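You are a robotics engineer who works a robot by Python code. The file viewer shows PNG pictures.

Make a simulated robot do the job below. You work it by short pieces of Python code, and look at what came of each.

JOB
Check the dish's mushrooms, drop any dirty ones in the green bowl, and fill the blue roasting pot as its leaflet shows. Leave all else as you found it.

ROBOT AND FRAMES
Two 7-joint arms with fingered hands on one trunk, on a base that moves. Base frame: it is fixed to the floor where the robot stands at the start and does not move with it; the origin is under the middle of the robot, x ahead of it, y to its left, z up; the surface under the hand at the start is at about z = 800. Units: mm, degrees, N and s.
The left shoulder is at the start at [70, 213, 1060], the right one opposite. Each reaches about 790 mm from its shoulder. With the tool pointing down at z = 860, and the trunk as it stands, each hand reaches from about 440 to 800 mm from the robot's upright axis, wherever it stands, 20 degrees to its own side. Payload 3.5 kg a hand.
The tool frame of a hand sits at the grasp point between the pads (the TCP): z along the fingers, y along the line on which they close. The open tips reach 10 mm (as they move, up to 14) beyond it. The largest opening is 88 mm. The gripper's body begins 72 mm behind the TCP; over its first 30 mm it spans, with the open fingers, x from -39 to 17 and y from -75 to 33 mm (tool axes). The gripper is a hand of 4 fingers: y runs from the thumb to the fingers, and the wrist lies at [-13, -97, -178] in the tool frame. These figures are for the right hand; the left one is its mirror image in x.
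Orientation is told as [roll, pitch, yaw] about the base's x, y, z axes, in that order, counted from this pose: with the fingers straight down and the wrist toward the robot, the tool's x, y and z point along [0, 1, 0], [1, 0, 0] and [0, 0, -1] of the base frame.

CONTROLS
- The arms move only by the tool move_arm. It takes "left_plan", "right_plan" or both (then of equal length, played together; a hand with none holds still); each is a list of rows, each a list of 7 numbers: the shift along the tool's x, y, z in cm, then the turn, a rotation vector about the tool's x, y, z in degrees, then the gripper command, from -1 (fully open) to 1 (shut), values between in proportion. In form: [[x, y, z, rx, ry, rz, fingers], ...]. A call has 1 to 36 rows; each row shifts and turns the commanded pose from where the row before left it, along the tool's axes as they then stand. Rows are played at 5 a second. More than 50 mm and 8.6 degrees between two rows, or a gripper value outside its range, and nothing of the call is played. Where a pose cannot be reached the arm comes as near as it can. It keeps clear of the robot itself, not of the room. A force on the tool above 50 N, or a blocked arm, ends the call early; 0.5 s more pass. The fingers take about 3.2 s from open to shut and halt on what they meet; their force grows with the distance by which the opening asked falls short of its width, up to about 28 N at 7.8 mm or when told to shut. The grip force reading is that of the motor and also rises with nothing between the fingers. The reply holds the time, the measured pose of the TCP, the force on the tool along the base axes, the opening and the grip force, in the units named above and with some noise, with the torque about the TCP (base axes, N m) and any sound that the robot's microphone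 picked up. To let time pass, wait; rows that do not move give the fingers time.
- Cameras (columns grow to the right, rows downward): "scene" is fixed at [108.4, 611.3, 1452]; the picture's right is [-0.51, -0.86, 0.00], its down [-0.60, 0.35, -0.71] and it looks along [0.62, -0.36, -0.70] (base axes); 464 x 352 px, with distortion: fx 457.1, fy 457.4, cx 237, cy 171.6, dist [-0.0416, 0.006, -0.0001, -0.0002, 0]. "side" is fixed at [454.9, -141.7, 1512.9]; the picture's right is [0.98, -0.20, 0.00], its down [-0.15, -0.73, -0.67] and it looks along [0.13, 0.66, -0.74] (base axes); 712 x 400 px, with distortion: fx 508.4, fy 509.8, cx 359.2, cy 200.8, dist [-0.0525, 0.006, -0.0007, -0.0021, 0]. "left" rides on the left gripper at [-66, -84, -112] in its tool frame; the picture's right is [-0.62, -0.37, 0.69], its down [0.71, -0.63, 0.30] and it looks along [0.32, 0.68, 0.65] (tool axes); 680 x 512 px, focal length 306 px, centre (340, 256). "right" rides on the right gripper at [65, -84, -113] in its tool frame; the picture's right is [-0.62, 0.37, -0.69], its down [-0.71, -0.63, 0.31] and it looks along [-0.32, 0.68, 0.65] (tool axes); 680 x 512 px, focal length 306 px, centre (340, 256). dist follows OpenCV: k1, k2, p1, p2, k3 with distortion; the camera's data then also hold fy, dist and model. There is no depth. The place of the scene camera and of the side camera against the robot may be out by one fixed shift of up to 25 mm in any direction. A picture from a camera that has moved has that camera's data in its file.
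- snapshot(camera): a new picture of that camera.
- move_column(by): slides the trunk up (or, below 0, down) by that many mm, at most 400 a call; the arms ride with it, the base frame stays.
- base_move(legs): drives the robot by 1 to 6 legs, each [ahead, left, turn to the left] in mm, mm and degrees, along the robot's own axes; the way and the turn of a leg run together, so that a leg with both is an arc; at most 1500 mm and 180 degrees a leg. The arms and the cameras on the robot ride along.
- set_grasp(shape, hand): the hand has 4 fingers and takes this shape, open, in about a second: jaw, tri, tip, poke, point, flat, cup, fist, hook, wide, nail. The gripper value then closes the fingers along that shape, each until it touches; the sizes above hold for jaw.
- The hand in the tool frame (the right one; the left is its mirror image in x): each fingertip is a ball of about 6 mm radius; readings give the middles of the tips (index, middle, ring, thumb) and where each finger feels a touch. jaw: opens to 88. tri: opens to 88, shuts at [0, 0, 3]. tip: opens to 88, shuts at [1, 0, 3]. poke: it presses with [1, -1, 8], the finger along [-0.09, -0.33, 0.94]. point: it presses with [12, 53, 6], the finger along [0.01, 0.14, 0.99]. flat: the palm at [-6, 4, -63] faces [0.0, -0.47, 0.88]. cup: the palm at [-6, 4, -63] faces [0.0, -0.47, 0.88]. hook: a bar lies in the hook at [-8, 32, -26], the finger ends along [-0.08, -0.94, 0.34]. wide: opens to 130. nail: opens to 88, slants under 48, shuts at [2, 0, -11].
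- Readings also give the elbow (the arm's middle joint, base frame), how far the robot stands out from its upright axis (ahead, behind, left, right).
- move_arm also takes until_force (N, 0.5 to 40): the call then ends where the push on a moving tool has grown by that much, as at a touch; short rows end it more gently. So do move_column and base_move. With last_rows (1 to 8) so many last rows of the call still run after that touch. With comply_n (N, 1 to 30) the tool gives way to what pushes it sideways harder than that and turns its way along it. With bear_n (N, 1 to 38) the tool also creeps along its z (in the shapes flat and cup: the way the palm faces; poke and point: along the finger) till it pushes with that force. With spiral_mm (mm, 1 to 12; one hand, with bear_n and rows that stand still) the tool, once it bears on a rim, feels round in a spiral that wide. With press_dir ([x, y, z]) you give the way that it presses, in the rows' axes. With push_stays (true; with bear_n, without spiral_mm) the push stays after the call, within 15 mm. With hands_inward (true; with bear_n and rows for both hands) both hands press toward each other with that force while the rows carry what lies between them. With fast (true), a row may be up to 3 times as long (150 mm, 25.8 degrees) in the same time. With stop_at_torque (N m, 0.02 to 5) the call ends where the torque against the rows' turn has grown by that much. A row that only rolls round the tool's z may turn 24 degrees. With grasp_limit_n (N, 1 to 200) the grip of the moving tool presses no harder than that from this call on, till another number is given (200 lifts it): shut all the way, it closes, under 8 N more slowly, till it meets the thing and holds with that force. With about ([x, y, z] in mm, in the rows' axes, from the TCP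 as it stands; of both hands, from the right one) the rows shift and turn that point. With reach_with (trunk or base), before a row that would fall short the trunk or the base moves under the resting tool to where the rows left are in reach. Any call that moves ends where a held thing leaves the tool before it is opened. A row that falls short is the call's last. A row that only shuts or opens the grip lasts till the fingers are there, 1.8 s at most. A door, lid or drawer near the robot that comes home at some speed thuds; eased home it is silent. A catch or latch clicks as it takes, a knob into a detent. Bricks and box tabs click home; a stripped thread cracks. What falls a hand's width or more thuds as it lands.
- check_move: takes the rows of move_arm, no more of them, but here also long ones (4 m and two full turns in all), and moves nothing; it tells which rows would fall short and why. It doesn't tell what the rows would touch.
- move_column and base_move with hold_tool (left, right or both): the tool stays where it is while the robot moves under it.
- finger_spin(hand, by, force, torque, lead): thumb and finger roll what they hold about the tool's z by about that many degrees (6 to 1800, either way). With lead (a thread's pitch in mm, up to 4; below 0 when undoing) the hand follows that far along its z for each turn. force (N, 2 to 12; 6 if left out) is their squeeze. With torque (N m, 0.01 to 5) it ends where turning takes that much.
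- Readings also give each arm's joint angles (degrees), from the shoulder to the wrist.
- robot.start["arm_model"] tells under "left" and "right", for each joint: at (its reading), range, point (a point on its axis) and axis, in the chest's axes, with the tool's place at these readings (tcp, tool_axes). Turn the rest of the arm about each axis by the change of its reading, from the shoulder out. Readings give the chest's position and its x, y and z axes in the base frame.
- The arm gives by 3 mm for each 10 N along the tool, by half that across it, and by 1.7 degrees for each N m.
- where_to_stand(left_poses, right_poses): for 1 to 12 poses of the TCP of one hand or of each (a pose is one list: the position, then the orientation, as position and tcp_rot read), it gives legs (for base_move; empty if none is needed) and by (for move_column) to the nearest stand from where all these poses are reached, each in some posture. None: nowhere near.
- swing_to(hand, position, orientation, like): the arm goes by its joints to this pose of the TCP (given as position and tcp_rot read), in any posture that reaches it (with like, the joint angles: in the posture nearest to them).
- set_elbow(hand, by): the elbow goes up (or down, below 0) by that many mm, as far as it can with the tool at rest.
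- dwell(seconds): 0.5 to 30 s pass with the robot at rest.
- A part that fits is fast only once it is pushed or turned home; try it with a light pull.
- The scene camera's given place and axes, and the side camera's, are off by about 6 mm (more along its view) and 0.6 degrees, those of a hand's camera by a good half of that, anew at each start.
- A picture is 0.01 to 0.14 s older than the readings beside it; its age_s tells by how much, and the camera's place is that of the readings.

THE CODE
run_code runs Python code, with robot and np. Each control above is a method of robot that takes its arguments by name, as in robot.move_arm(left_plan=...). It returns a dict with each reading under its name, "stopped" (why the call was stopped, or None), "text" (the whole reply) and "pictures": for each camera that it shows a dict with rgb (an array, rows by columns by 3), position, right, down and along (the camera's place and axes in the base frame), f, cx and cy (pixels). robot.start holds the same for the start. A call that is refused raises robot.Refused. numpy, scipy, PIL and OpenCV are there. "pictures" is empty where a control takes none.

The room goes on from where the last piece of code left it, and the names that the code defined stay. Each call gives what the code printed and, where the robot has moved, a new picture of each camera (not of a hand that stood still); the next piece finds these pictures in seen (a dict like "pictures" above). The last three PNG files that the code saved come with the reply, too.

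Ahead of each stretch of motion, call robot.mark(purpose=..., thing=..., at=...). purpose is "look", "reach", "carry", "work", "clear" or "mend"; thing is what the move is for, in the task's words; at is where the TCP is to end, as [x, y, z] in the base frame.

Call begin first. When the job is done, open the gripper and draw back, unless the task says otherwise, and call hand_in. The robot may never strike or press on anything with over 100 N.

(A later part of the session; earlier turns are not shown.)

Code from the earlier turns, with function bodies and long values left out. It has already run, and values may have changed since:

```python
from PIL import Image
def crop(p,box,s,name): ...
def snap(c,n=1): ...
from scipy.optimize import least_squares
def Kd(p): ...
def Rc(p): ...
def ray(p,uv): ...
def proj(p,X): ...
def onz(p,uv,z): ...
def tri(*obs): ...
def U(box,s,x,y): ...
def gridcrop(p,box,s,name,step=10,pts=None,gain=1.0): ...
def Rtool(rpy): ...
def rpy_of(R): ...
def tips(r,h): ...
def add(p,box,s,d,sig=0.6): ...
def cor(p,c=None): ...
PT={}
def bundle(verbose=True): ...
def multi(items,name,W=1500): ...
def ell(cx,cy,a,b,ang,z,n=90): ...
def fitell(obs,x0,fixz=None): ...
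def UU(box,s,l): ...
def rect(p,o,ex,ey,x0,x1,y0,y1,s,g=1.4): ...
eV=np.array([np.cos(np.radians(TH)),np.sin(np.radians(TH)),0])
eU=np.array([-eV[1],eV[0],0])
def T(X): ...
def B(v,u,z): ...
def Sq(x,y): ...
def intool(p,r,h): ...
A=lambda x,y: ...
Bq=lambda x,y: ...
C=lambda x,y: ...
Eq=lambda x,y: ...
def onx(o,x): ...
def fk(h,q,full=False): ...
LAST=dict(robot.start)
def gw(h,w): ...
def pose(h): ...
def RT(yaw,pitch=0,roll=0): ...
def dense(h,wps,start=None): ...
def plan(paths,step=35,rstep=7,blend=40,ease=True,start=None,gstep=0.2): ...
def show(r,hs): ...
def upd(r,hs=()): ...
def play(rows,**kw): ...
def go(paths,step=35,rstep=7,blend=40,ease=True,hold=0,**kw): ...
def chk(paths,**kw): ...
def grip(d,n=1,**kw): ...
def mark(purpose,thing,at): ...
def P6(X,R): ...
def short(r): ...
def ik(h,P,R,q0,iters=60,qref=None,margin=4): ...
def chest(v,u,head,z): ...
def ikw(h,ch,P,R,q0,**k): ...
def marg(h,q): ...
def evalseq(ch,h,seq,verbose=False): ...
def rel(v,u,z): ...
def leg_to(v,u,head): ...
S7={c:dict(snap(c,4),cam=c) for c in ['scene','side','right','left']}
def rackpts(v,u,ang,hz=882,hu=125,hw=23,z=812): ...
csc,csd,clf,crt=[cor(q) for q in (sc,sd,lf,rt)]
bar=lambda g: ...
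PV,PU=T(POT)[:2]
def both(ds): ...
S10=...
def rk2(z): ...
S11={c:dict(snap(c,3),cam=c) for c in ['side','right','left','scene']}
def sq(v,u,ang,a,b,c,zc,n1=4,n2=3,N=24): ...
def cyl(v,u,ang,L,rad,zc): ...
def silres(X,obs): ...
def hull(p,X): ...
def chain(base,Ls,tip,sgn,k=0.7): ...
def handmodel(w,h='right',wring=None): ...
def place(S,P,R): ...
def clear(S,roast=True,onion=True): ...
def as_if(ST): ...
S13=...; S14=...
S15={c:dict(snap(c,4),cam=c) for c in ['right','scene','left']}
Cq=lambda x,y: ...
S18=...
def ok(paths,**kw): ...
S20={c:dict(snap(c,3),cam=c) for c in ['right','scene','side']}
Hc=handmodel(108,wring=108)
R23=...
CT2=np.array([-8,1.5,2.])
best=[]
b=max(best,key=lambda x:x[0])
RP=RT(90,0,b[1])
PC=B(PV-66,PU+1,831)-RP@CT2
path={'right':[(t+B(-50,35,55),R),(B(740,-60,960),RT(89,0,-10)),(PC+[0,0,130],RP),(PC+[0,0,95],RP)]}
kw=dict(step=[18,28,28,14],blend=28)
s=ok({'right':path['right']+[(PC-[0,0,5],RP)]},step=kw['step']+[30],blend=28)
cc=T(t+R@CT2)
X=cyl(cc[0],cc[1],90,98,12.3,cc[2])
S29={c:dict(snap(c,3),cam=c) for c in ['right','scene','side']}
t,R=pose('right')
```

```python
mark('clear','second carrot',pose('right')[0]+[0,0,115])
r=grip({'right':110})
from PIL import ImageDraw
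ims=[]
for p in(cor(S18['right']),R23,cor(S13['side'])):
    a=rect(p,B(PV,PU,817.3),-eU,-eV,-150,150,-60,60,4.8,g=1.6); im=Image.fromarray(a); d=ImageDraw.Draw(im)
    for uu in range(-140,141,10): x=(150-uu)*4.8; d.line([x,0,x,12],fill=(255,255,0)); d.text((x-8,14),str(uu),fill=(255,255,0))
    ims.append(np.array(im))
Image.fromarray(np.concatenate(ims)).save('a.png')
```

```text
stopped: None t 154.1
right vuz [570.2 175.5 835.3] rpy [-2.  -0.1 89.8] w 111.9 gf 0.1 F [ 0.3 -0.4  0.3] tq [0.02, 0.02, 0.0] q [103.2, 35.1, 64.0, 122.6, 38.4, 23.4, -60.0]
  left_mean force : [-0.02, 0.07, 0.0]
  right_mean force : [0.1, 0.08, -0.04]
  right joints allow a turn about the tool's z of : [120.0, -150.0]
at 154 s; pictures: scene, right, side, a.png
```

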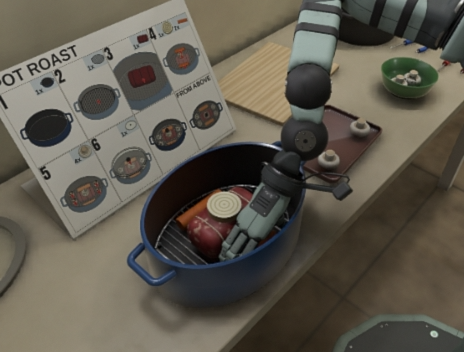

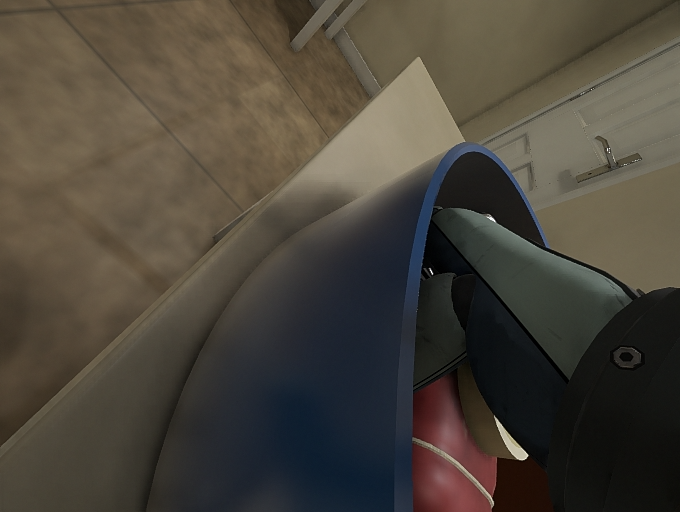

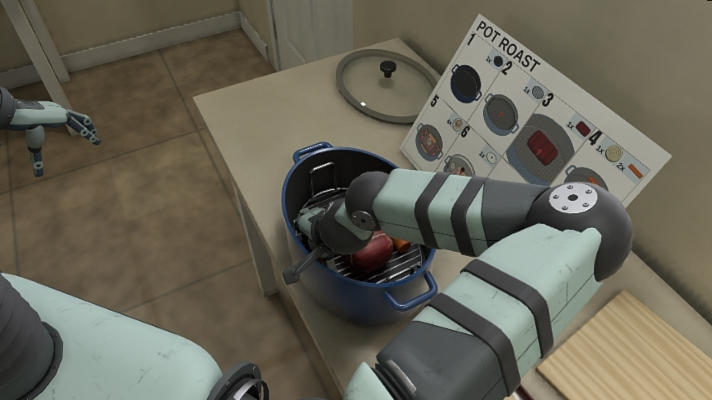

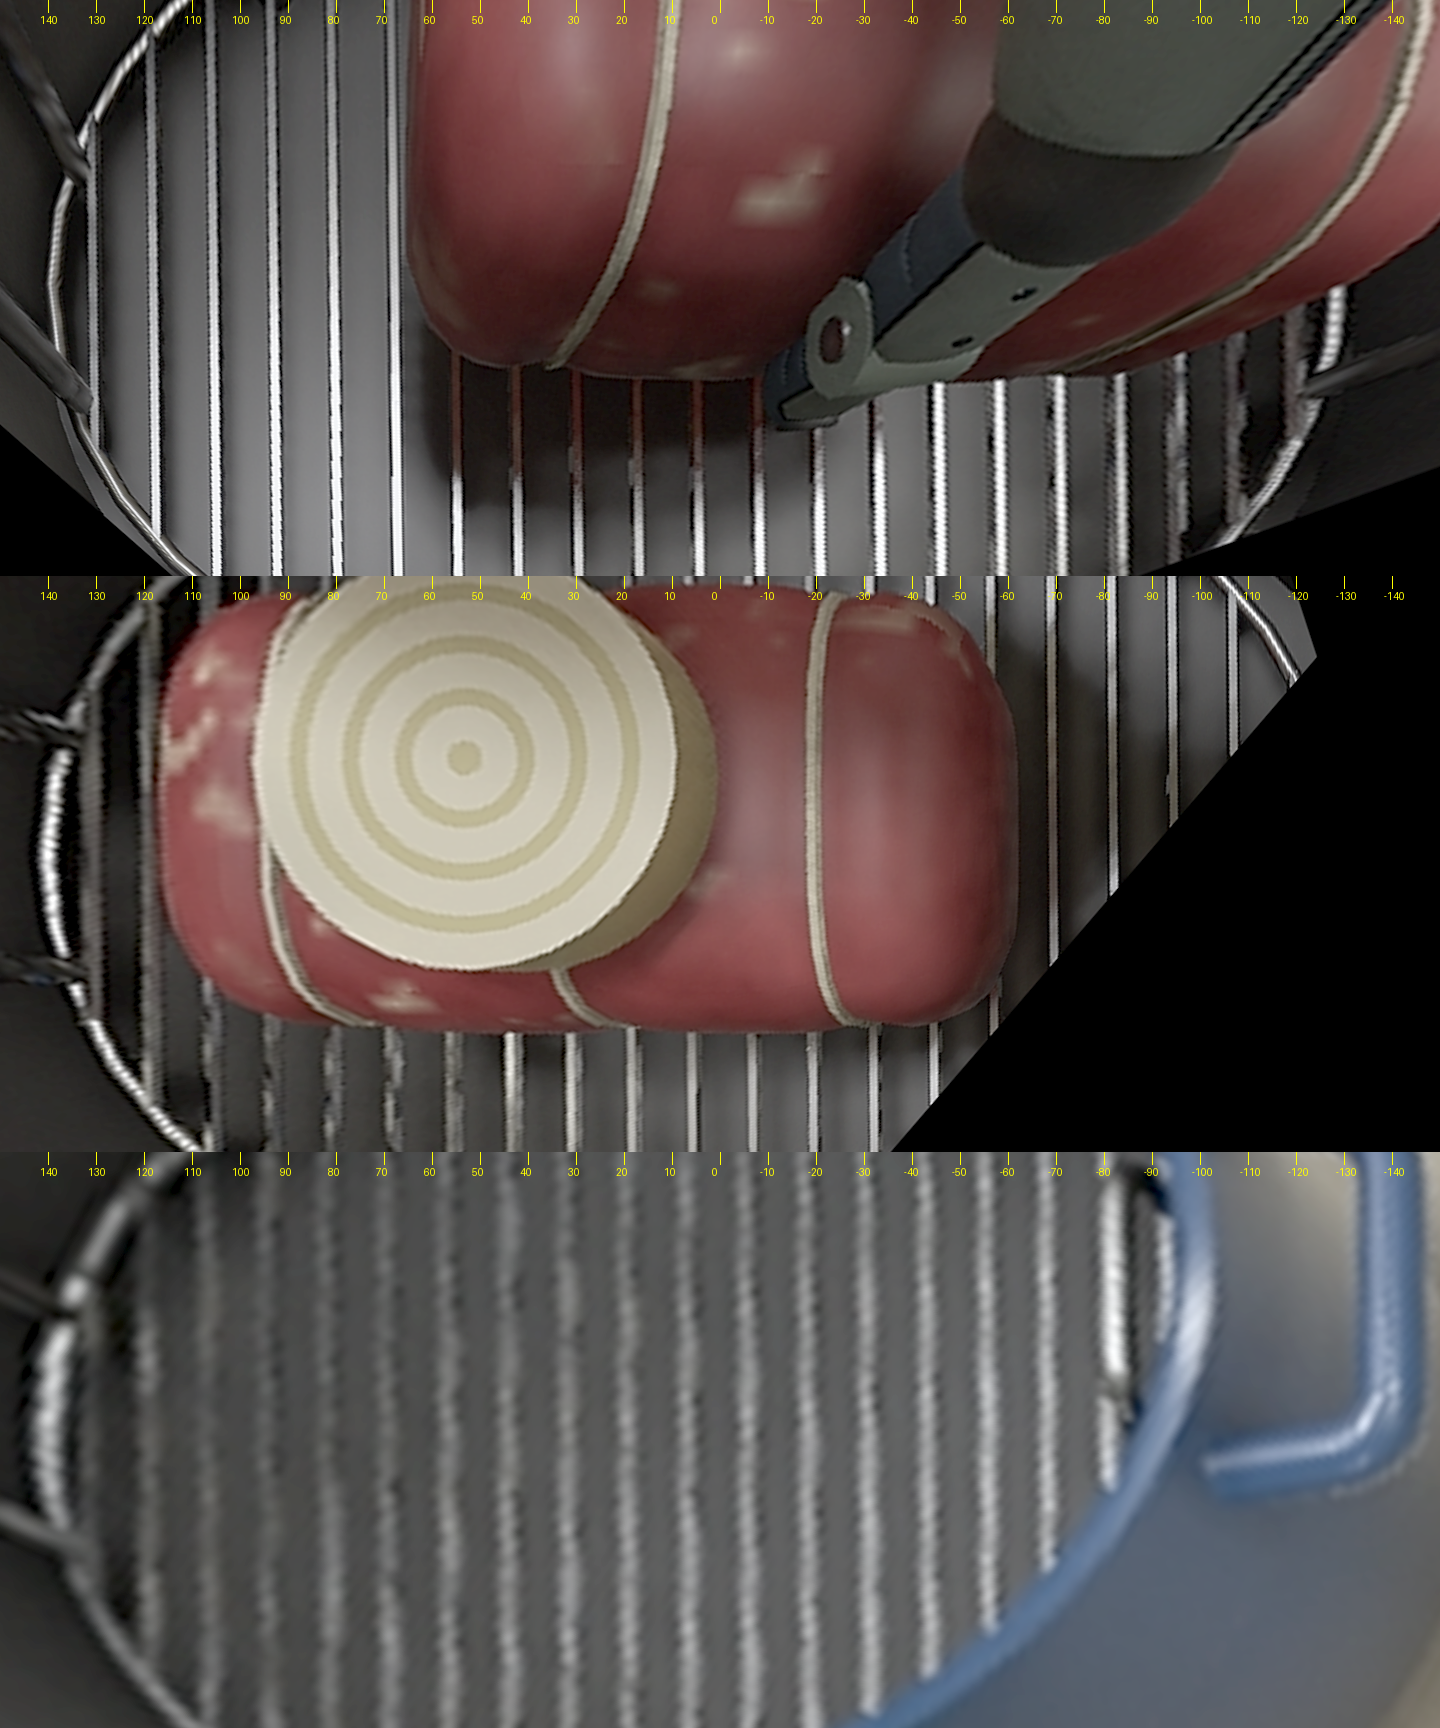

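```python
H30=handmodel(30); MT=np.array([-1.8,0,20.])
def mpose(dv,du,R): return B(PV+dv,PU+du,834)-R@MT
for du,dv in[(99.5,32),(99.5,-30),(-88,32),(-88,-30),(-94,33),(-94,-30),(-100.5,40),(-100.5,-36)]:
    best=[]
    for yaw in range(-30,71,5):
        for pit in(-8,-4,0,4,8):
            for rol in(-8,-4,0,4,8):
                R_=RT(yaw,pit,rol); c=clear(place(H30,mpose(dv,du,R_),R_)); best.append((round(min(c.values())-0.1*(abs(pit)+abs(rol)),1),yaw,pit,rol,c))
    best.sort(key=lambda x:-x[0]); print(du,dv)
    for b in best[:3]: print('   ',b)
L13,L14,L15=cor(S13['left']),cor(S14['left']),cor(S15['left']); L7=cor(S7['left']); R10=cor(S10['right'])
multi([(L13,(315,75,485,275),4.4),(L14,(290,0,420,140),5.5),(R10,(490,115,610,265),4.5),(cor(S11['right']),(590,90,680,240),4.5),(cor(S20['right']),(355,40,455,200),4.2)],'a.png')
```

```text
99.5 32
    (9.9, -15, -8, 8, {'wall': 11.7, 'handle': 15.2, 'roast': 11.5, 'onion': 35.3})
    (8.5, -20, 0, 8, {'wall': 9.3, 'handle': 15.7, 'roast': 10.2, 'onion': 35.0})
    (8.5, -10, -8, 8, {'wall': 10.1, 'handle': 18.8, 'roast': 14.0, 'onion': 36.7})
99.5 -30
    (10.9, 20, 0, 8, {'wall': 13.4, 'handle': 11.7, 'roast': 12.8, 'onion': 37.2})
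    (9.5, 20, -4, 8, {'wall': 10.7, 'handle': 12.4, 'roast': 12.2, 'onion': 36.3})
    (9.4, 20, 4, 8, {'wall': 16.1, 'handle': 10.6, 'roast': 13.4, 'onion': 38.3})
-88 32
    (8.3, 40, 0, -8, {'wall': 9.1, 'handle': 10.5, 'roast': 9.7, 'onion': 32.7})
    (7.4, 35, -4, -8, {'wall': 8.6, 'handle': 10.3, 'roast': 11.8, 'onion': 35.5})
    (7.2, 30, -8, -8, {'wall': 8.8, 'handle': 11.2, 'roast': 13.4, 'onion': 37.6})
-88 -30
    (6.2, 10, 0, -4, {'wall': 8.7, 'handle': 8.1, 'roast': 6.6, 'onion': 33.2})
    (5.6, 5, -4, -8, {'wall': 8.4, 'handle': 8.4, 'roast': 6.8, 'onion': 31.7})
    (5.6, 15, 0, 0, {'wall': 5.6, 'handle': 7.5, 'roast': 6.9, 'onion': 35.5})
-94 33
    (3.9, 45, 8, -8, {'wall': 5.5, 'handle': 7.0, 'roast': 11.3, 'onion': 33.7})
    (3.8, 40, 0, -8, {'wall': 5.3, 'handle': 4.6, 'roast': 13.8, 'onion': 38.1})
    (3.7, 45, 4, -8, {'wall': 6.6, 'handle': 4.9, 'roast': 11.2, 'onion': 34.7})
-94 -30
    (5.8, 15, 4, -4, {'wall': 7.8, 'handle': 6.6, 'roast': 8.8, 'onion': 35.5})
    (5.7, 15, 8, -4, {'wall': 12.1, 'handle': 6.9, 'roast': 7.5, 'onion': 33.8})
    (5.5, 20, 4, -4, {'wall': 6.3, 'handle': 10.0, 'roast': 6.3, 'onion': 33.2})
-100.5 40
    (-2.9, 50, 8, -8, {'wall': -0.5, 'handle': -1.3, 'roast': 17.4, 'onion': 40.1})
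    (-3.8, 45, 4, -8, {'wall': -2.6, 'handle': -1.5, 'roast': 20.4, 'onion': 43.9})
    (-4.8, 40, 0, -8, {'wall': -4.0, 'handle': -1.9, 'roast': 23.1, 'onion': 47.2})
-100.5 -36
    (3.3, 15, 8, -8, {'wall': 4.9, 'handle': 5.2, 'roast': 10.4, 'onion': 35.2})
    (1.6, 20, 8, -8, {'wall': 3.2, 'handle': 8.9, 'roast': 7.7, 'onion': 32.8})
    (0.8, 20, 8, -4, {'wall': 2.0, 'handle': 4.4, 'roast': 10.9, 'onion': 37.6})
at 154 s; pictures: a.png
```

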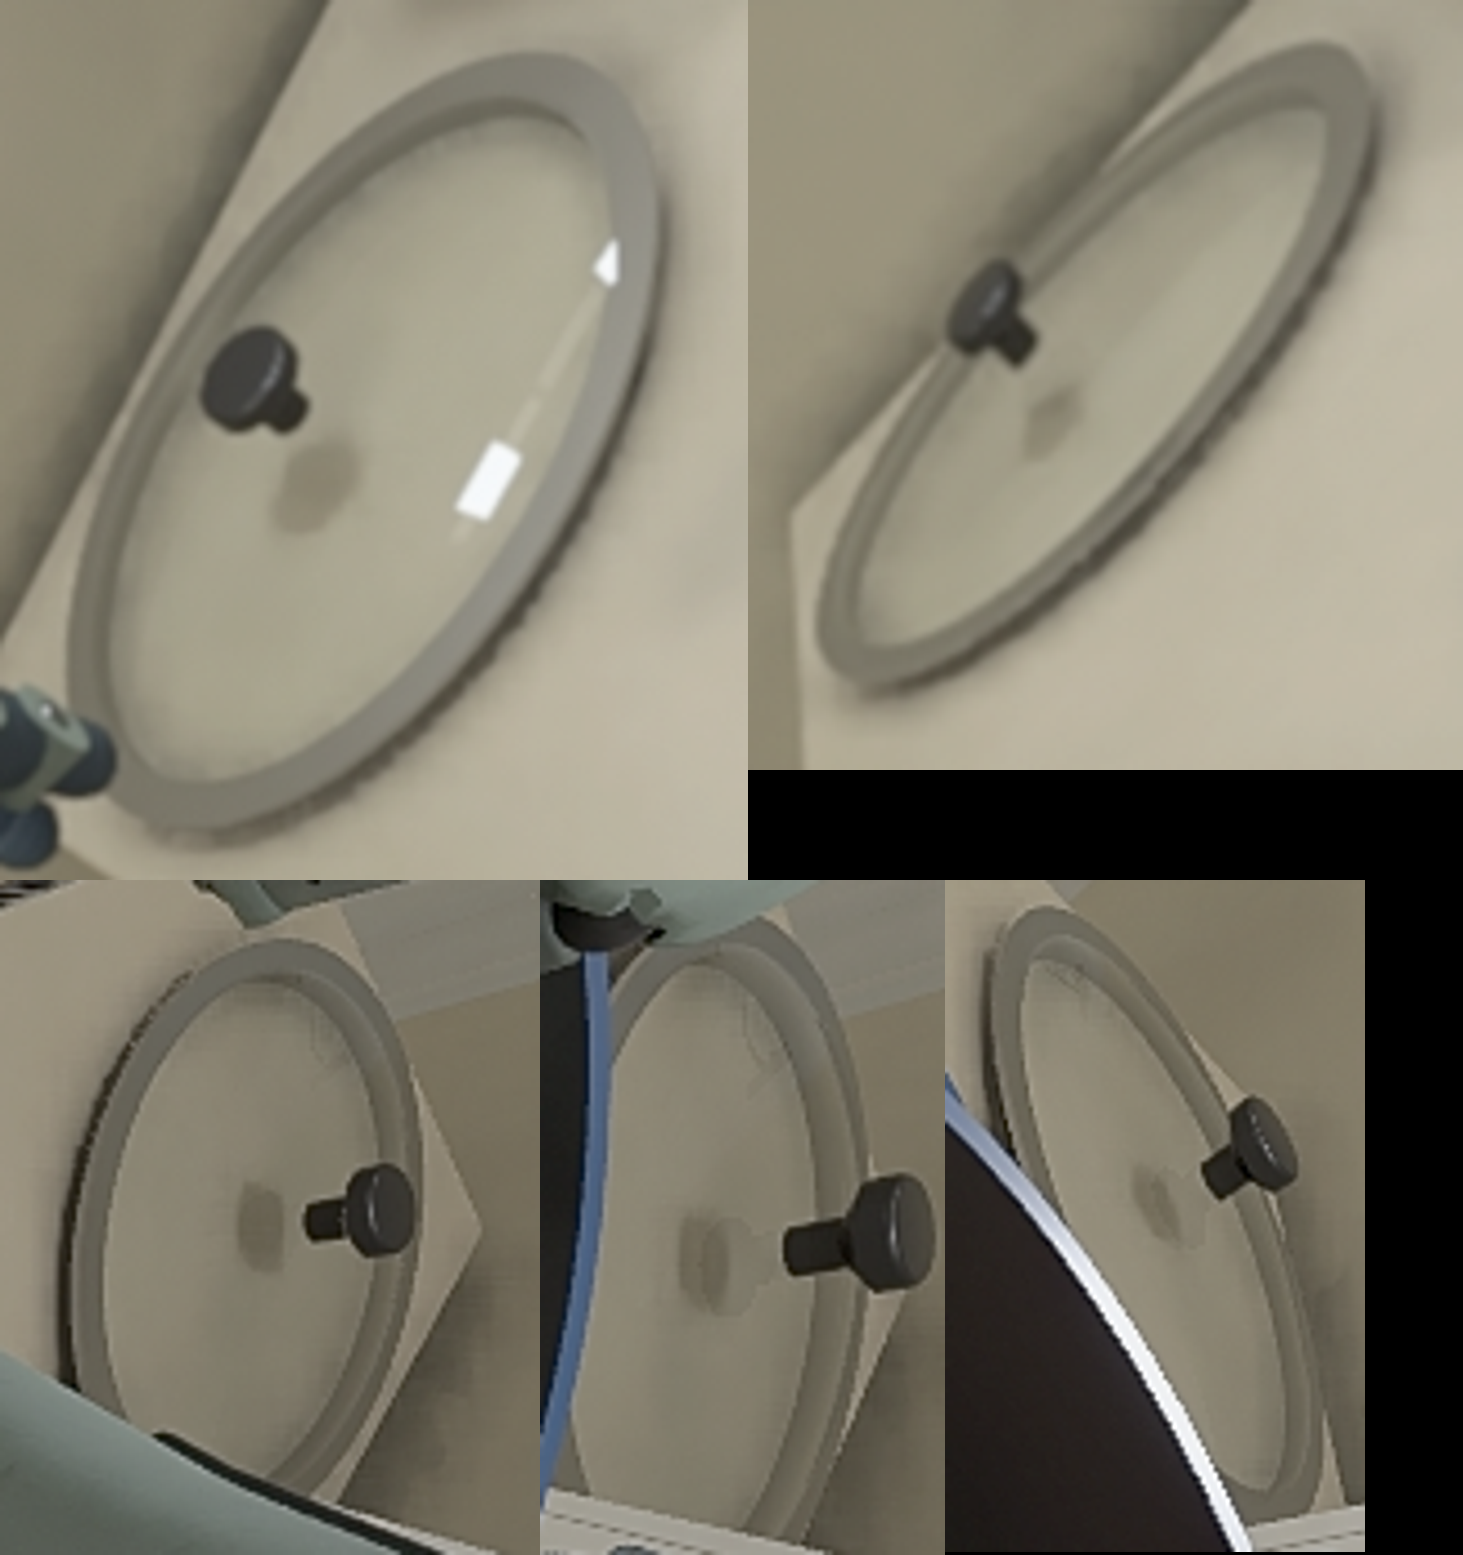

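```python
R11,R20=cor(S11['right']),cor(S20['right'])
a=lambda x,y:(L13,U((315,75),4.4,x,y)); b=lambda x,y:(L14,U((290,0),5.5,x-748,y)); c=lambda x,y:(R10,U((490,115),4.5,x,y-880)); d=lambda x,y:(R11,U((590,90),4.5,x-540,y-880)); e=lambda x,y:(R20,U((355,40),4.2,x-945,y-880))
X,er=tri(a(241,370),b(977,296),c(396,1210),d(916,1231),e(1274,1139),(csd,U((230,30),6,949,207))); KT=X; print('knob top',T(X),er)
X,er=tri(a(290,413),b(1022,350),c(313,1220),d(793,1250),e(1215,1180),(csd,U((230,30),6,945,275))); print('knob foot',T(X),er)
def grp(f,l): return (f(0,0)[0],[np.array(f(*q)[1]) for q in l])
LIDOBS=[grp(a,[(67,680),(100,490),(250,240),(420,85),(540,52),(630,105),(659,210),(625,400),(500,625),(350,775),(200,829)]),grp(b,[(816,630),(870,470),(1130,150),(1310,41),(1371,100),(1320,250),(1100,530),(880,681)]),
        grp(c,[(72,1280),(100,1120),(190,980),(280,938),(380,1000),(420,1130),(400,1350),(85,1400)]),grp(e,[(993,1000),(1045,905),(1130,960),(1210,1080),(1320,1400)]),
        (csd,UU((230,30),6,[(637,270),(680,170),(850,113),(1050,152),(1200,255),(680,385),(800,490),(950,548),(1080,558)])),(csc,UU((0,200),6,[(10,101),(100,140),(153,250),(125,390),(10,560)]))]
lid,er=fitell(LIDOBS,[728,815,152,111,107,812]); print('lid',lid,er,T([lid[0],lid[1],lid[5]]))
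def knobpts(v,u,zt,rad,th):
    c=B(v,u,0); return np.r_[ell(c[0],c[1],rad,rad,0,zt-1.5,32),ell(c[0],c[1],rad-2,rad-2,0,zt,32),ell(c[0],c[1],rad,rad,0,zt-th,32)]
KOBS=[grp(a,[(202,395),(225,342),(265,326),(297,355),(240,432)]),grp(b,[(947,325),(970,283),(1003,259),(1020,285),(972,354)]),grp(d,[(935,1235),(900,1175),(870,1183),(895,1291),(865,1280)]),grp(e,[(1255,1097),(1290,1140),(1296,1175),(1280,1191),(1232,1120)]),grp(c,[(415,1210),(385,1163),(380,1258)])]
s=least_squares(lambda x:silres(knobpts(*x),KOBS),[933,567,858,18,10]); print('knob',s.x,np.sqrt(np.mean(s.fun**2))); KNOB=s.x
MP={'a':(32,99.5,RT(-15,-5,8)),'b':(-30,99.5,RT(20,0,7)),'c':(32,-89.5,RT(40,0,-8)),'d':(-30,-89.5,RT(12,1,-4))}
seqs={'mp':[(B(620,-97,840),RT(-15)),(B(629,-228,840),RT(-15)),(B(692,-158,840),RT(-15)),(B(620,-97,970),RT(-10))]}
for k,(dv,du,R_) in MP.items(): seqs[k]=[(mpose(dv,du,R_)+[0,0,110],R_),(mpose(dv,du,R_),R_)]
def lidseq(y): return [(B(933,567,845),RT(y)),(B(880,567,975),RT(y)),(B(PV,PU,985),RT(y)),(B(PV,PU,945),RT(y))]
res=[]
for v in (180,210,240):
  for u in (280,320,360):
    for hd in (-20,-15,-10,-5):
        ch=chest(v,u,hd,1111); m=[round(float(evalseq(ch,'right',s)),1) for s in seqs.values()]; l=max((round(float(evalseq(ch,'left',lidseq(y))),1),y) for y in(-10,-25,-40)); res.append((min(m+[l[0]]),v,u,hd,m,l))
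res.sort(reverse=True)
for x in res[:8]: print(x)
```

```text
knob top [936.  570.  857.5] [1.6, 2.4, 0.7, 0.8, 1.4, 0.7]
knob foot [935.2 570.7 828.7] [1.4, 3.7, 2.4, 0.3, 2.1, 0.9]
lid [728.2 819.4 154.3 114.2 106.5 808.5] 0.6213822080346868 [936.  570.7 808.5]
knob [935.9 570.  857.4  18.7   7.9] 0.586857286120908
(17.9, 210, 360, -15, [26.8, 20.0, 21.0, 35.5, 17.9], (19.1, -40))
(17.6, 180, 360, -15, [32.5, 20.8, 28.2, 39.6, 25.0], (17.6, -40))
(17.2, 180, 360, -20, [37.2, 17.2, 33.0, 41.9, 29.6], (21.2, -40))
(17.0, 210, 360, -20, [34.4, 17.0, 25.6, 40.2, 22.4], (21.4, -40))
(16.0, 180, 320, -10, [23.6, 17.7, 26.3, 36.2, 19.1], (16.0, -25))
(15.4, 240, 360, -20, [29.1, 15.9, 18.6, 32.8, 15.4], (20.9, -40))
(14.4, 180, 320, -15, [31.0, 14.4, 31.0, 40.6, 23.7], (19.7, -25))
(13.6, 210, 360, -10, [17.7, 22.8, 16.4, 31.1, 13.6], (16.4, -40))
at 154 s; pictures: none, as the robot has not moved
```

```python
t,R=pose('right')
path={'right':[(t+[0,0,30],R),(t+[0,0,130],R)]}; kw=dict(step=[12,24],blend=20)
s=ok(path,**kw); print(s); assert 'every row' in s
r=go(path,**kw)
assert not short(r)
mark('reach','clean mushroom',PT['n3']+[0,0,-3])
lg=leg_to(200,350,-15); print(lg)
r=upd(robot.base_move(legs=[lg]),['left','right']); print(T([*r['robot x, y, heading'][:2],0]),r['robot x, y, heading'],r['stands out'])
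S30={c:dict(snap(c,4),cam=c) for c in ['right','scene','side','left']}; st30=dict(LAST)
def tiltonly(R_,yaw):
    rp=rpy_of(R_); return RT(yaw,rp[1],rp[0])
def pickpose(n,k,yaw):
    R_=tiltonly(MP[k][2],yaw); return np.array([*PT[n][:2],837.3])-R_@np.array([-1.2,0,2.8]),R_
G,RG=pickpose('n3','a',-12)
path={'right':[(B(615,-40,950),RT(8),60),(G+[0,0,60],RG,36),(G+[0,0,15],RG,34)]}; kw=dict(step=[40,38,18],blend=28)
print(ok({'right':path['right']+[(G,RG)]},step=kw['step']+[10],blend=28))
multi([(S30['scene'],(130,130,320,300),3.9,None,1.6),(S30['side'],(265,135,455,305),3.9,None,1.6)],'a.png')
```

```text
8 every row is in reach
stopped: None t 156.3
right vuz [571.5 175.3 964.2] rpy [-1.6  0.2 89.9] w 111.7 gf 0.1 F [ 0.1 -0.  -0.5] tq [0.0, -0.04, -0.01] q [121.0, 36.7, 73.3, 124.6, 50.9, 4.3, -47.4]
  right joints allow a turn about the tool's z of : [110.0, -150.0]
[84.72221029922794, 444.1139951341265, -57.5]
stopped: None t 159.3
left vuz [688.8 595.6 958. ] rpy [  0.   -0.2 -35.6] w 83.2 gf 0.0 F [-0.2  0.7 -0.1] tq [-0.01, 0.05, -0.01] q [161.6, 96.0, 44.4, 121.7, 78.1, -2.8, -79.9]
right vuz [606.9 183.4 964. ] rpy [-1.6  0.1 32.2] w 111.7 gf 0.0 F [-0.4 -0.3  0.6] tq [0.0, -0.02, -0.01] q [121.0, 36.9, 73.3, 124.7, 50.9, 4.2, -47.4]
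[194.6 344.8   0. ] [85.3, 386.6, 1.5] [504.0, 265.0, 574.0, 436.0]
16 every row is in reach
at 159 s; pictures: scene, right, left, side, a.png
```

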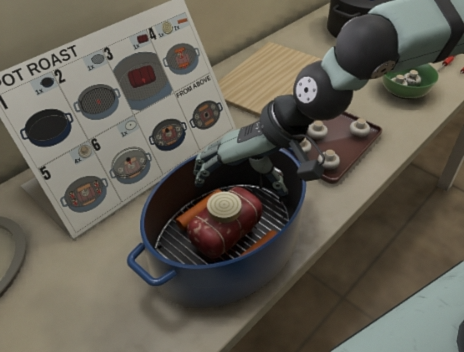

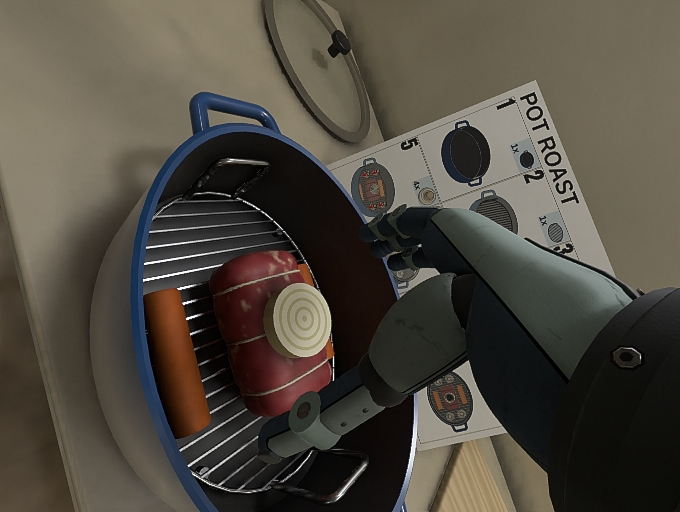

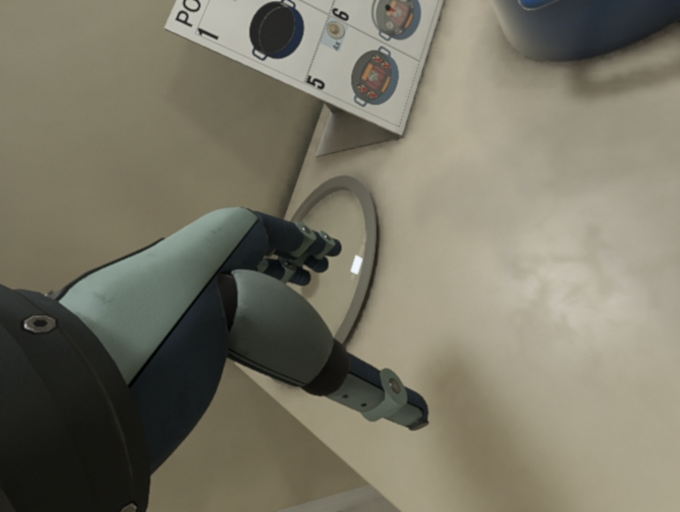

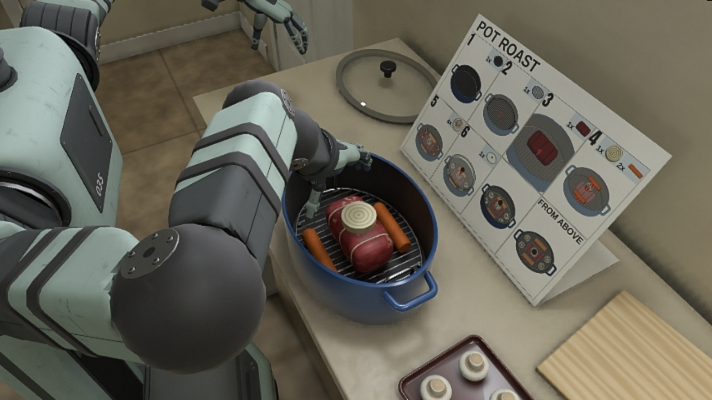

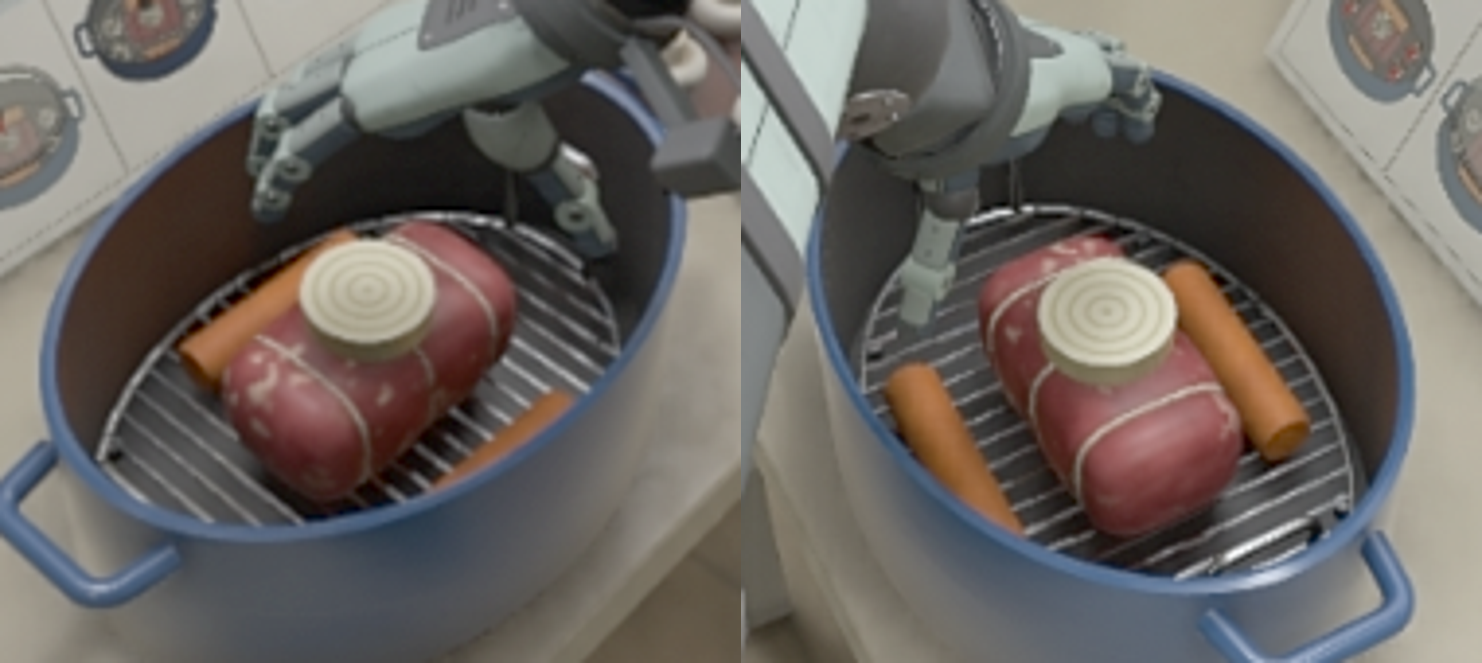

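```python
R30=cor(S30['right'])
o=[(csd,UU((265,135),3.9,[(886-741,388),(910-741,363),(934-741,372),(980-741,455),(1018-741,522),(905-741,430)])),(csc,UU((130,130),3.9,[(450,472),(545,396),(566,393)])),(R30,[np.array(q) for q in[(181,293),(196,360),(209,422),(160,291),(192,436)]])]
s=least_squares(lambda x:silres(cyl(x[0],x[1],x[2],98.5,12.2,830.5),o),[PV-70,PU,90]); print('near carrot',s.x-[PV,PU,0],np.sqrt(np.mean(s.fun**2)))
o=[(csd,UU((265,135),3.9,[(1185-741,263),(1205-741,272),(1260-741,352),(1309-741,425),(1285-741,459),(1255-741,440)])),(csc,UU((130,130),3.9,[(180,350),(205,387),(260,287),(335,234)]))]
s=least_squares(lambda x:silres(cyl(x[0],x[1],x[2],98.5,12.2,830.5),o),[PV+66,PU,90]); print('far carrot',s.x-[PV,PU,0],np.sqrt(np.mean(s.fun**2)))
r=go(path,**kw); print(T(G),r['right_fingertips'])
def look_m(n):
    p=dict(snap('right',2),cam='right'); cp=cor(p); q=dict(snap('scene',3),cam='scene'); s_=dict(snap('side',3),cam='side')
    multi([(p,(230,240,400,400),5,np.r_[proj(cp,[PT[n]]),proj(cp,ell(*PT[n][:2],8.5,8.5,0,PT[n][2],12)),proj(cp,tips(LAST,'right'))],1.2),(q,(130,130,320,300),3.4,None,1.6),(s_,(265,135,455,305),3.9,None,1.6)],'a.png'); return cp
cp=look_m('n3')
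```

```text
near carrot [-68.8   3.3  86.5] 0.6976670805049925
far carrot [64.1 -1.5 87.8] 0.3515689440275984
stopped: None t 163.3
right vuz [ 630.8 -227.4  855. ] rpy [  7.9  -5.  -11.7] w 34.9 gf 0.1 F [0.6 0.7 0.3] tq [-0.01, 0.02, 0.01] q [106.0, 71.1, 58.1, 81.7, 30.9, -7.3, -75.3]
  right joints allow a turn about the tool's z of : [110.0, -70.0]
[ 629.2 -227.4  840.2] [[5.2, 23.0, 3.2], [-8.3, 23.7, 3.6], [-23.0, 23.6, -0.1], [0.1, -23.9, 3.8]]
at 163 s; pictures: scene, right, side, a.png
```

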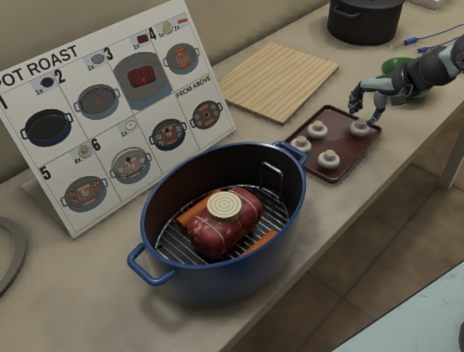

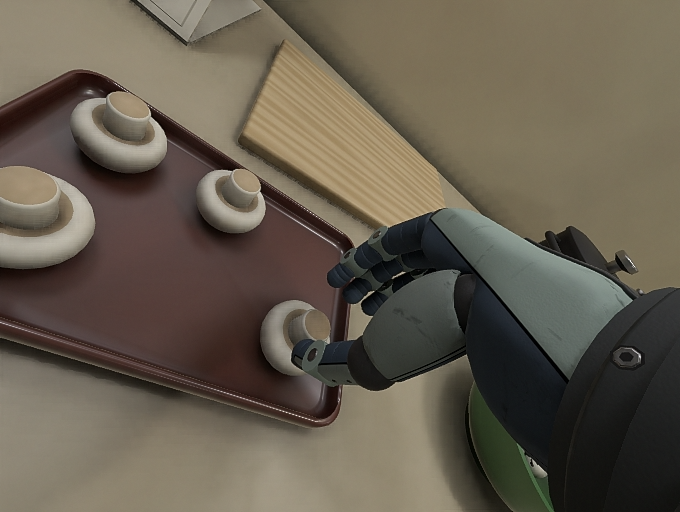

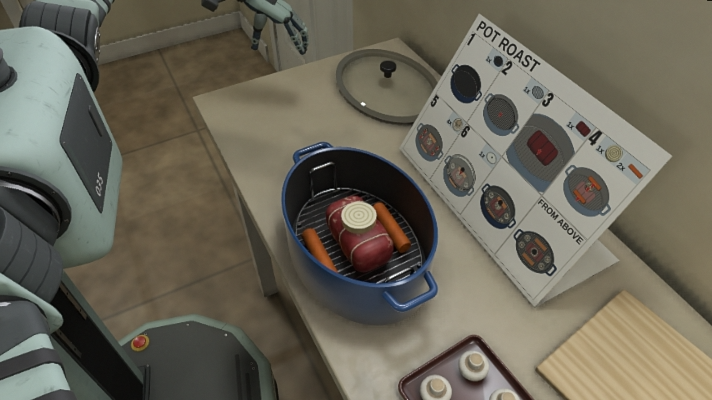

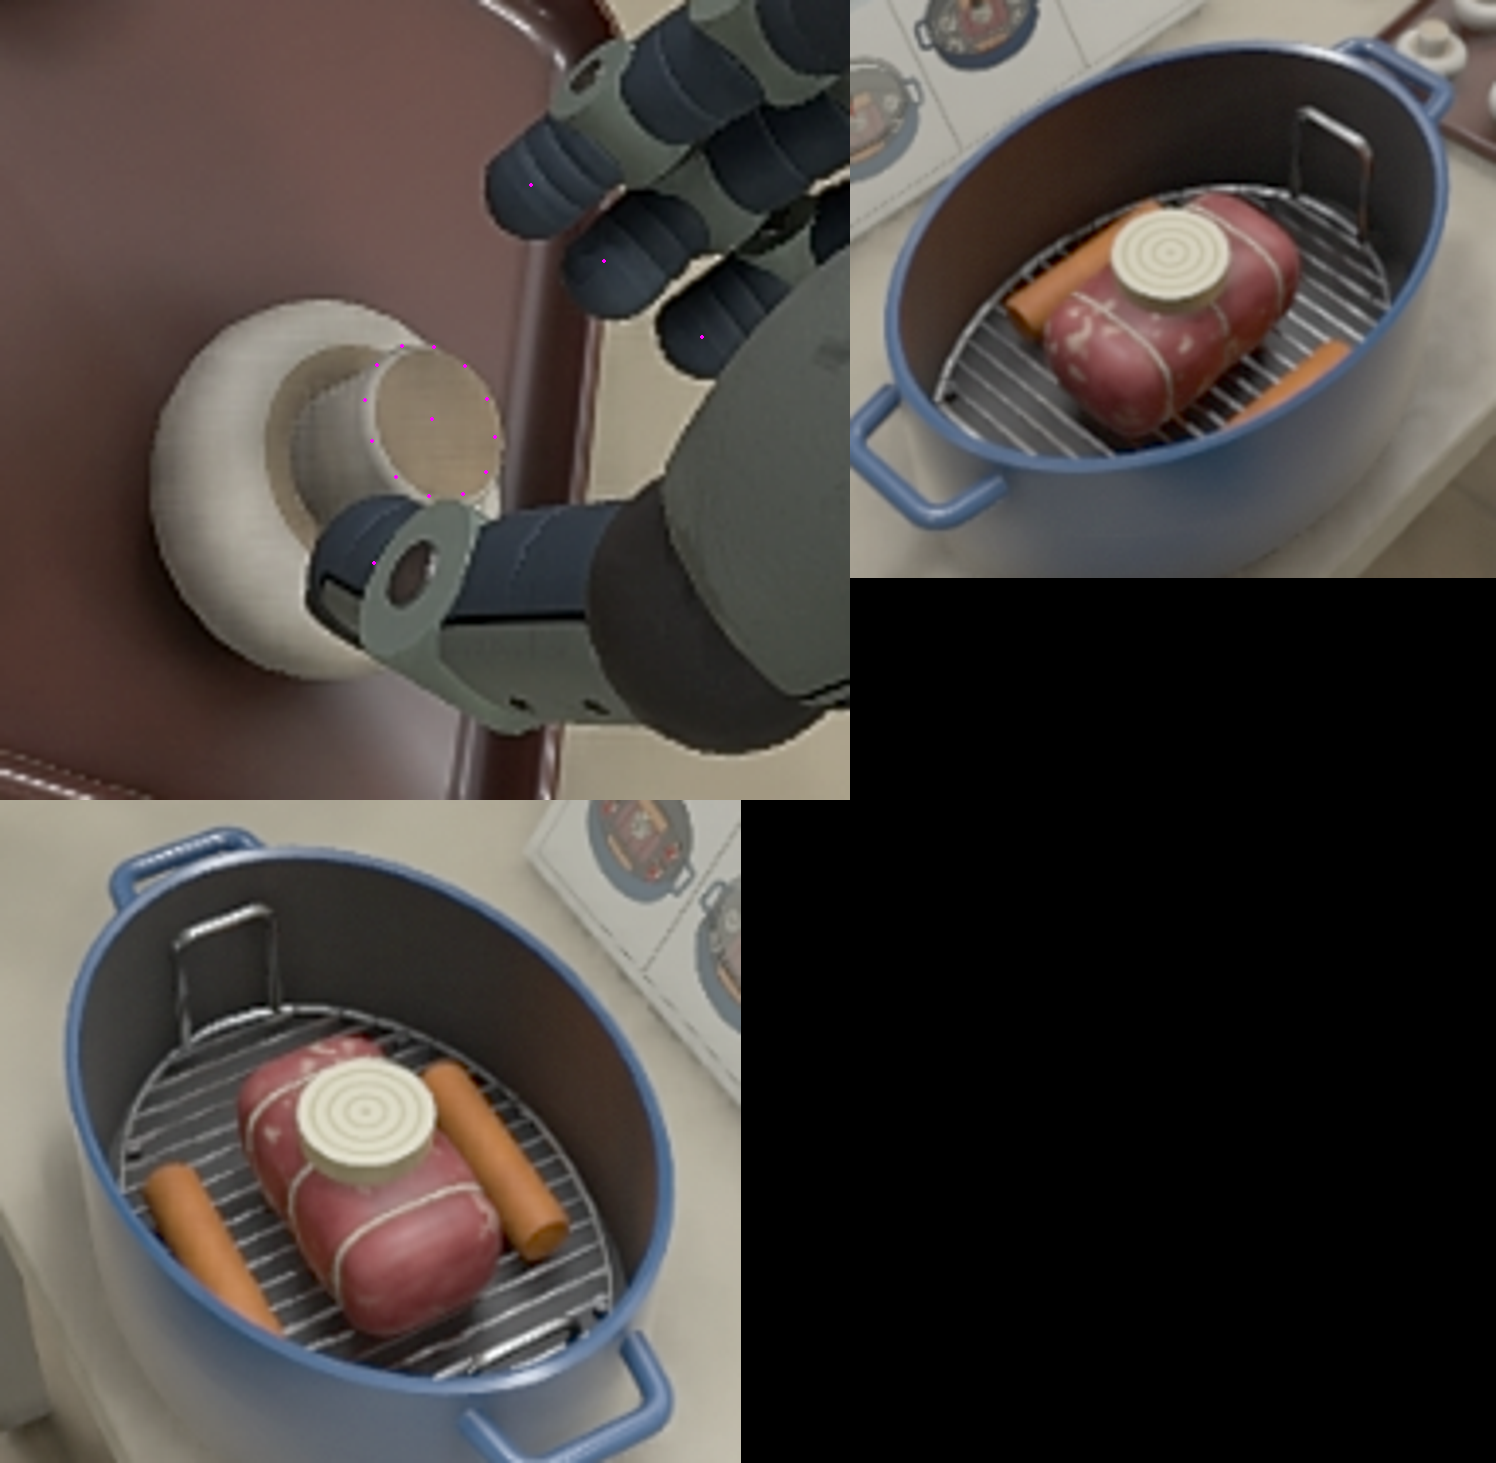

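```python
def mpose(dv,du,R): return B(PV+dv,PU+du,851)-R@np.array([-1.8,0,2.8])
for k,(dv,du,R_) in MP.items(): print(k,clear(place(H30,mpose(dv,du,R_),R_)))
def pick_m(G,RG):
    r=go({'right':[(G,RG,30)]},step=7)
    assert not short(r) and np.linalg.norm(pose('right')[0]-G)<2.8, 'off'
    r=grip({'right':0},n=4,grasp_limit_n=6); print(r['right_fingertips'])
    tch=r.get('right_touch'); assert tch and tch[3] is not None and (tch[0] is not None or tch[1] is not None), 'no hold'
def carry_m(k,dz=14):
    dv,du,RP=MP[k]; P=mpose(dv,du,RP); t,R=pose('right')
    path={'right':[(t+[0,0,25],R),(t+B(0,20,130),R),(P+[0,0,122],RP),(P+[0,0,70],RP),(P+[0,0,dz],RP)]}; kw=dict(step=[12,28,32,20,14],blend=26)
    s=ok({'right':path['right']+[(P-[0,0,5],RP)]},step=kw['step']+[30],blend=26); print(s); assert 'every row' in s
    mark('carry','clean mushroom',P)
    r=go(path,**kw); print(T(P+[0,0,dz]))
    return P,RP
def look_p():
    S={c:dict(snap(c,3),cam=c) for c in ['right','scene','side']}; t,R=pose('right'); c=t+R@np.array([-1.8,0,2.8]); X=np.r_[ell(c[0],c[1],22,22,0,c[2]-17,24),[c+[0,0,5]]]
    multi([(S['scene'],(120,110,330,300),3.5,proj(csc,X),1.7),(S['side'],(265,125,465,315),3.5,proj(csd,X),1.7),(S['right'],(150,150,500,460),2.4,proj(cor(S['right']),X),1.7)],'a.png'); return S
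pick_m(G,RG)
P,RP=carry_m('a')
S=look_p()
```

```text
a {'wall': 7.2, 'handle': 14.5, 'roast': 14.8, 'onion': 38.6}
b {'wall': 10.9, 'handle': 9.0, 'roast': 15.4, 'onion': 40.5}
c {'wall': 6.2, 'handle': 7.3, 'roast': 12.7, 'onion': 36.2}
d {'wall': 7.5, 'handle': 6.9, 'roast': 8.0, 'onion': 34.7}
stopped: None t 164.3
right vuz [ 630.  -227.1  840.7] rpy [  7.9  -5.  -12.2] w 31.8 gf 0.1 F [-0.2  0.1 -0.1] tq [0.0, 0.0, -0.02] q [103.8, 70.9, 57.4, 81.7, 28.2, -6.5, -74.7]
  right joints allow a turn about the tool's z of : [110.0, -70.0]
stopped: None t 166.3
right vuz [ 630.2 -227.   841.2] rpy [  7.9  -5.  -12.2] w 9.9 gf 4.4 F [ 0.3 -0.3  0.5] tq [0.01, 0.01, -0.01] q [103.9, 70.9, 57.4, 81.7, 28.2, -6.5, -74.7]
  left_mean force : [-0.02, -0.12, 0.12]
  right_mean force : [0.14, 0.2, -0.01]
  right_touch : [[2.0, 7.3, 2.8], [-8.4, 7.2, 3.7], None, [-1.3, -8.8, 2.7]]
  right joints allow a turn about the tool's z of : [110.0, -70.0]
[[4.6, 9.7, 2.9], [-9.9, 11.2, 4.3], [-22.9, 6.0, -0.4], [-0.1, -13.0, 2.6]]
30 every row is in reach
stopped: None t 172.5
right vuz [677.3 278.5 867. ] rpy [  8.   -5.2 -14.9] w 11.0 gf 4.3 F [-0.7  0.  -0.8] tq [-0.01, 0.01, -0.02] q [112.0, -3.2, 63.8, 105.6, 64.1, 28.5, 20.5]
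  right_touch : [[2.2, 7.4, 2.9], [-8.2, 7.3, 2.5], None, [-1.2, -9.3, 3.3]]
  right joints allow a turn about the tool's z of : [40.0, -190.0]
[677.7 277.4 868. ]
at 173 s; pictures: scene, right, side, a.png
```

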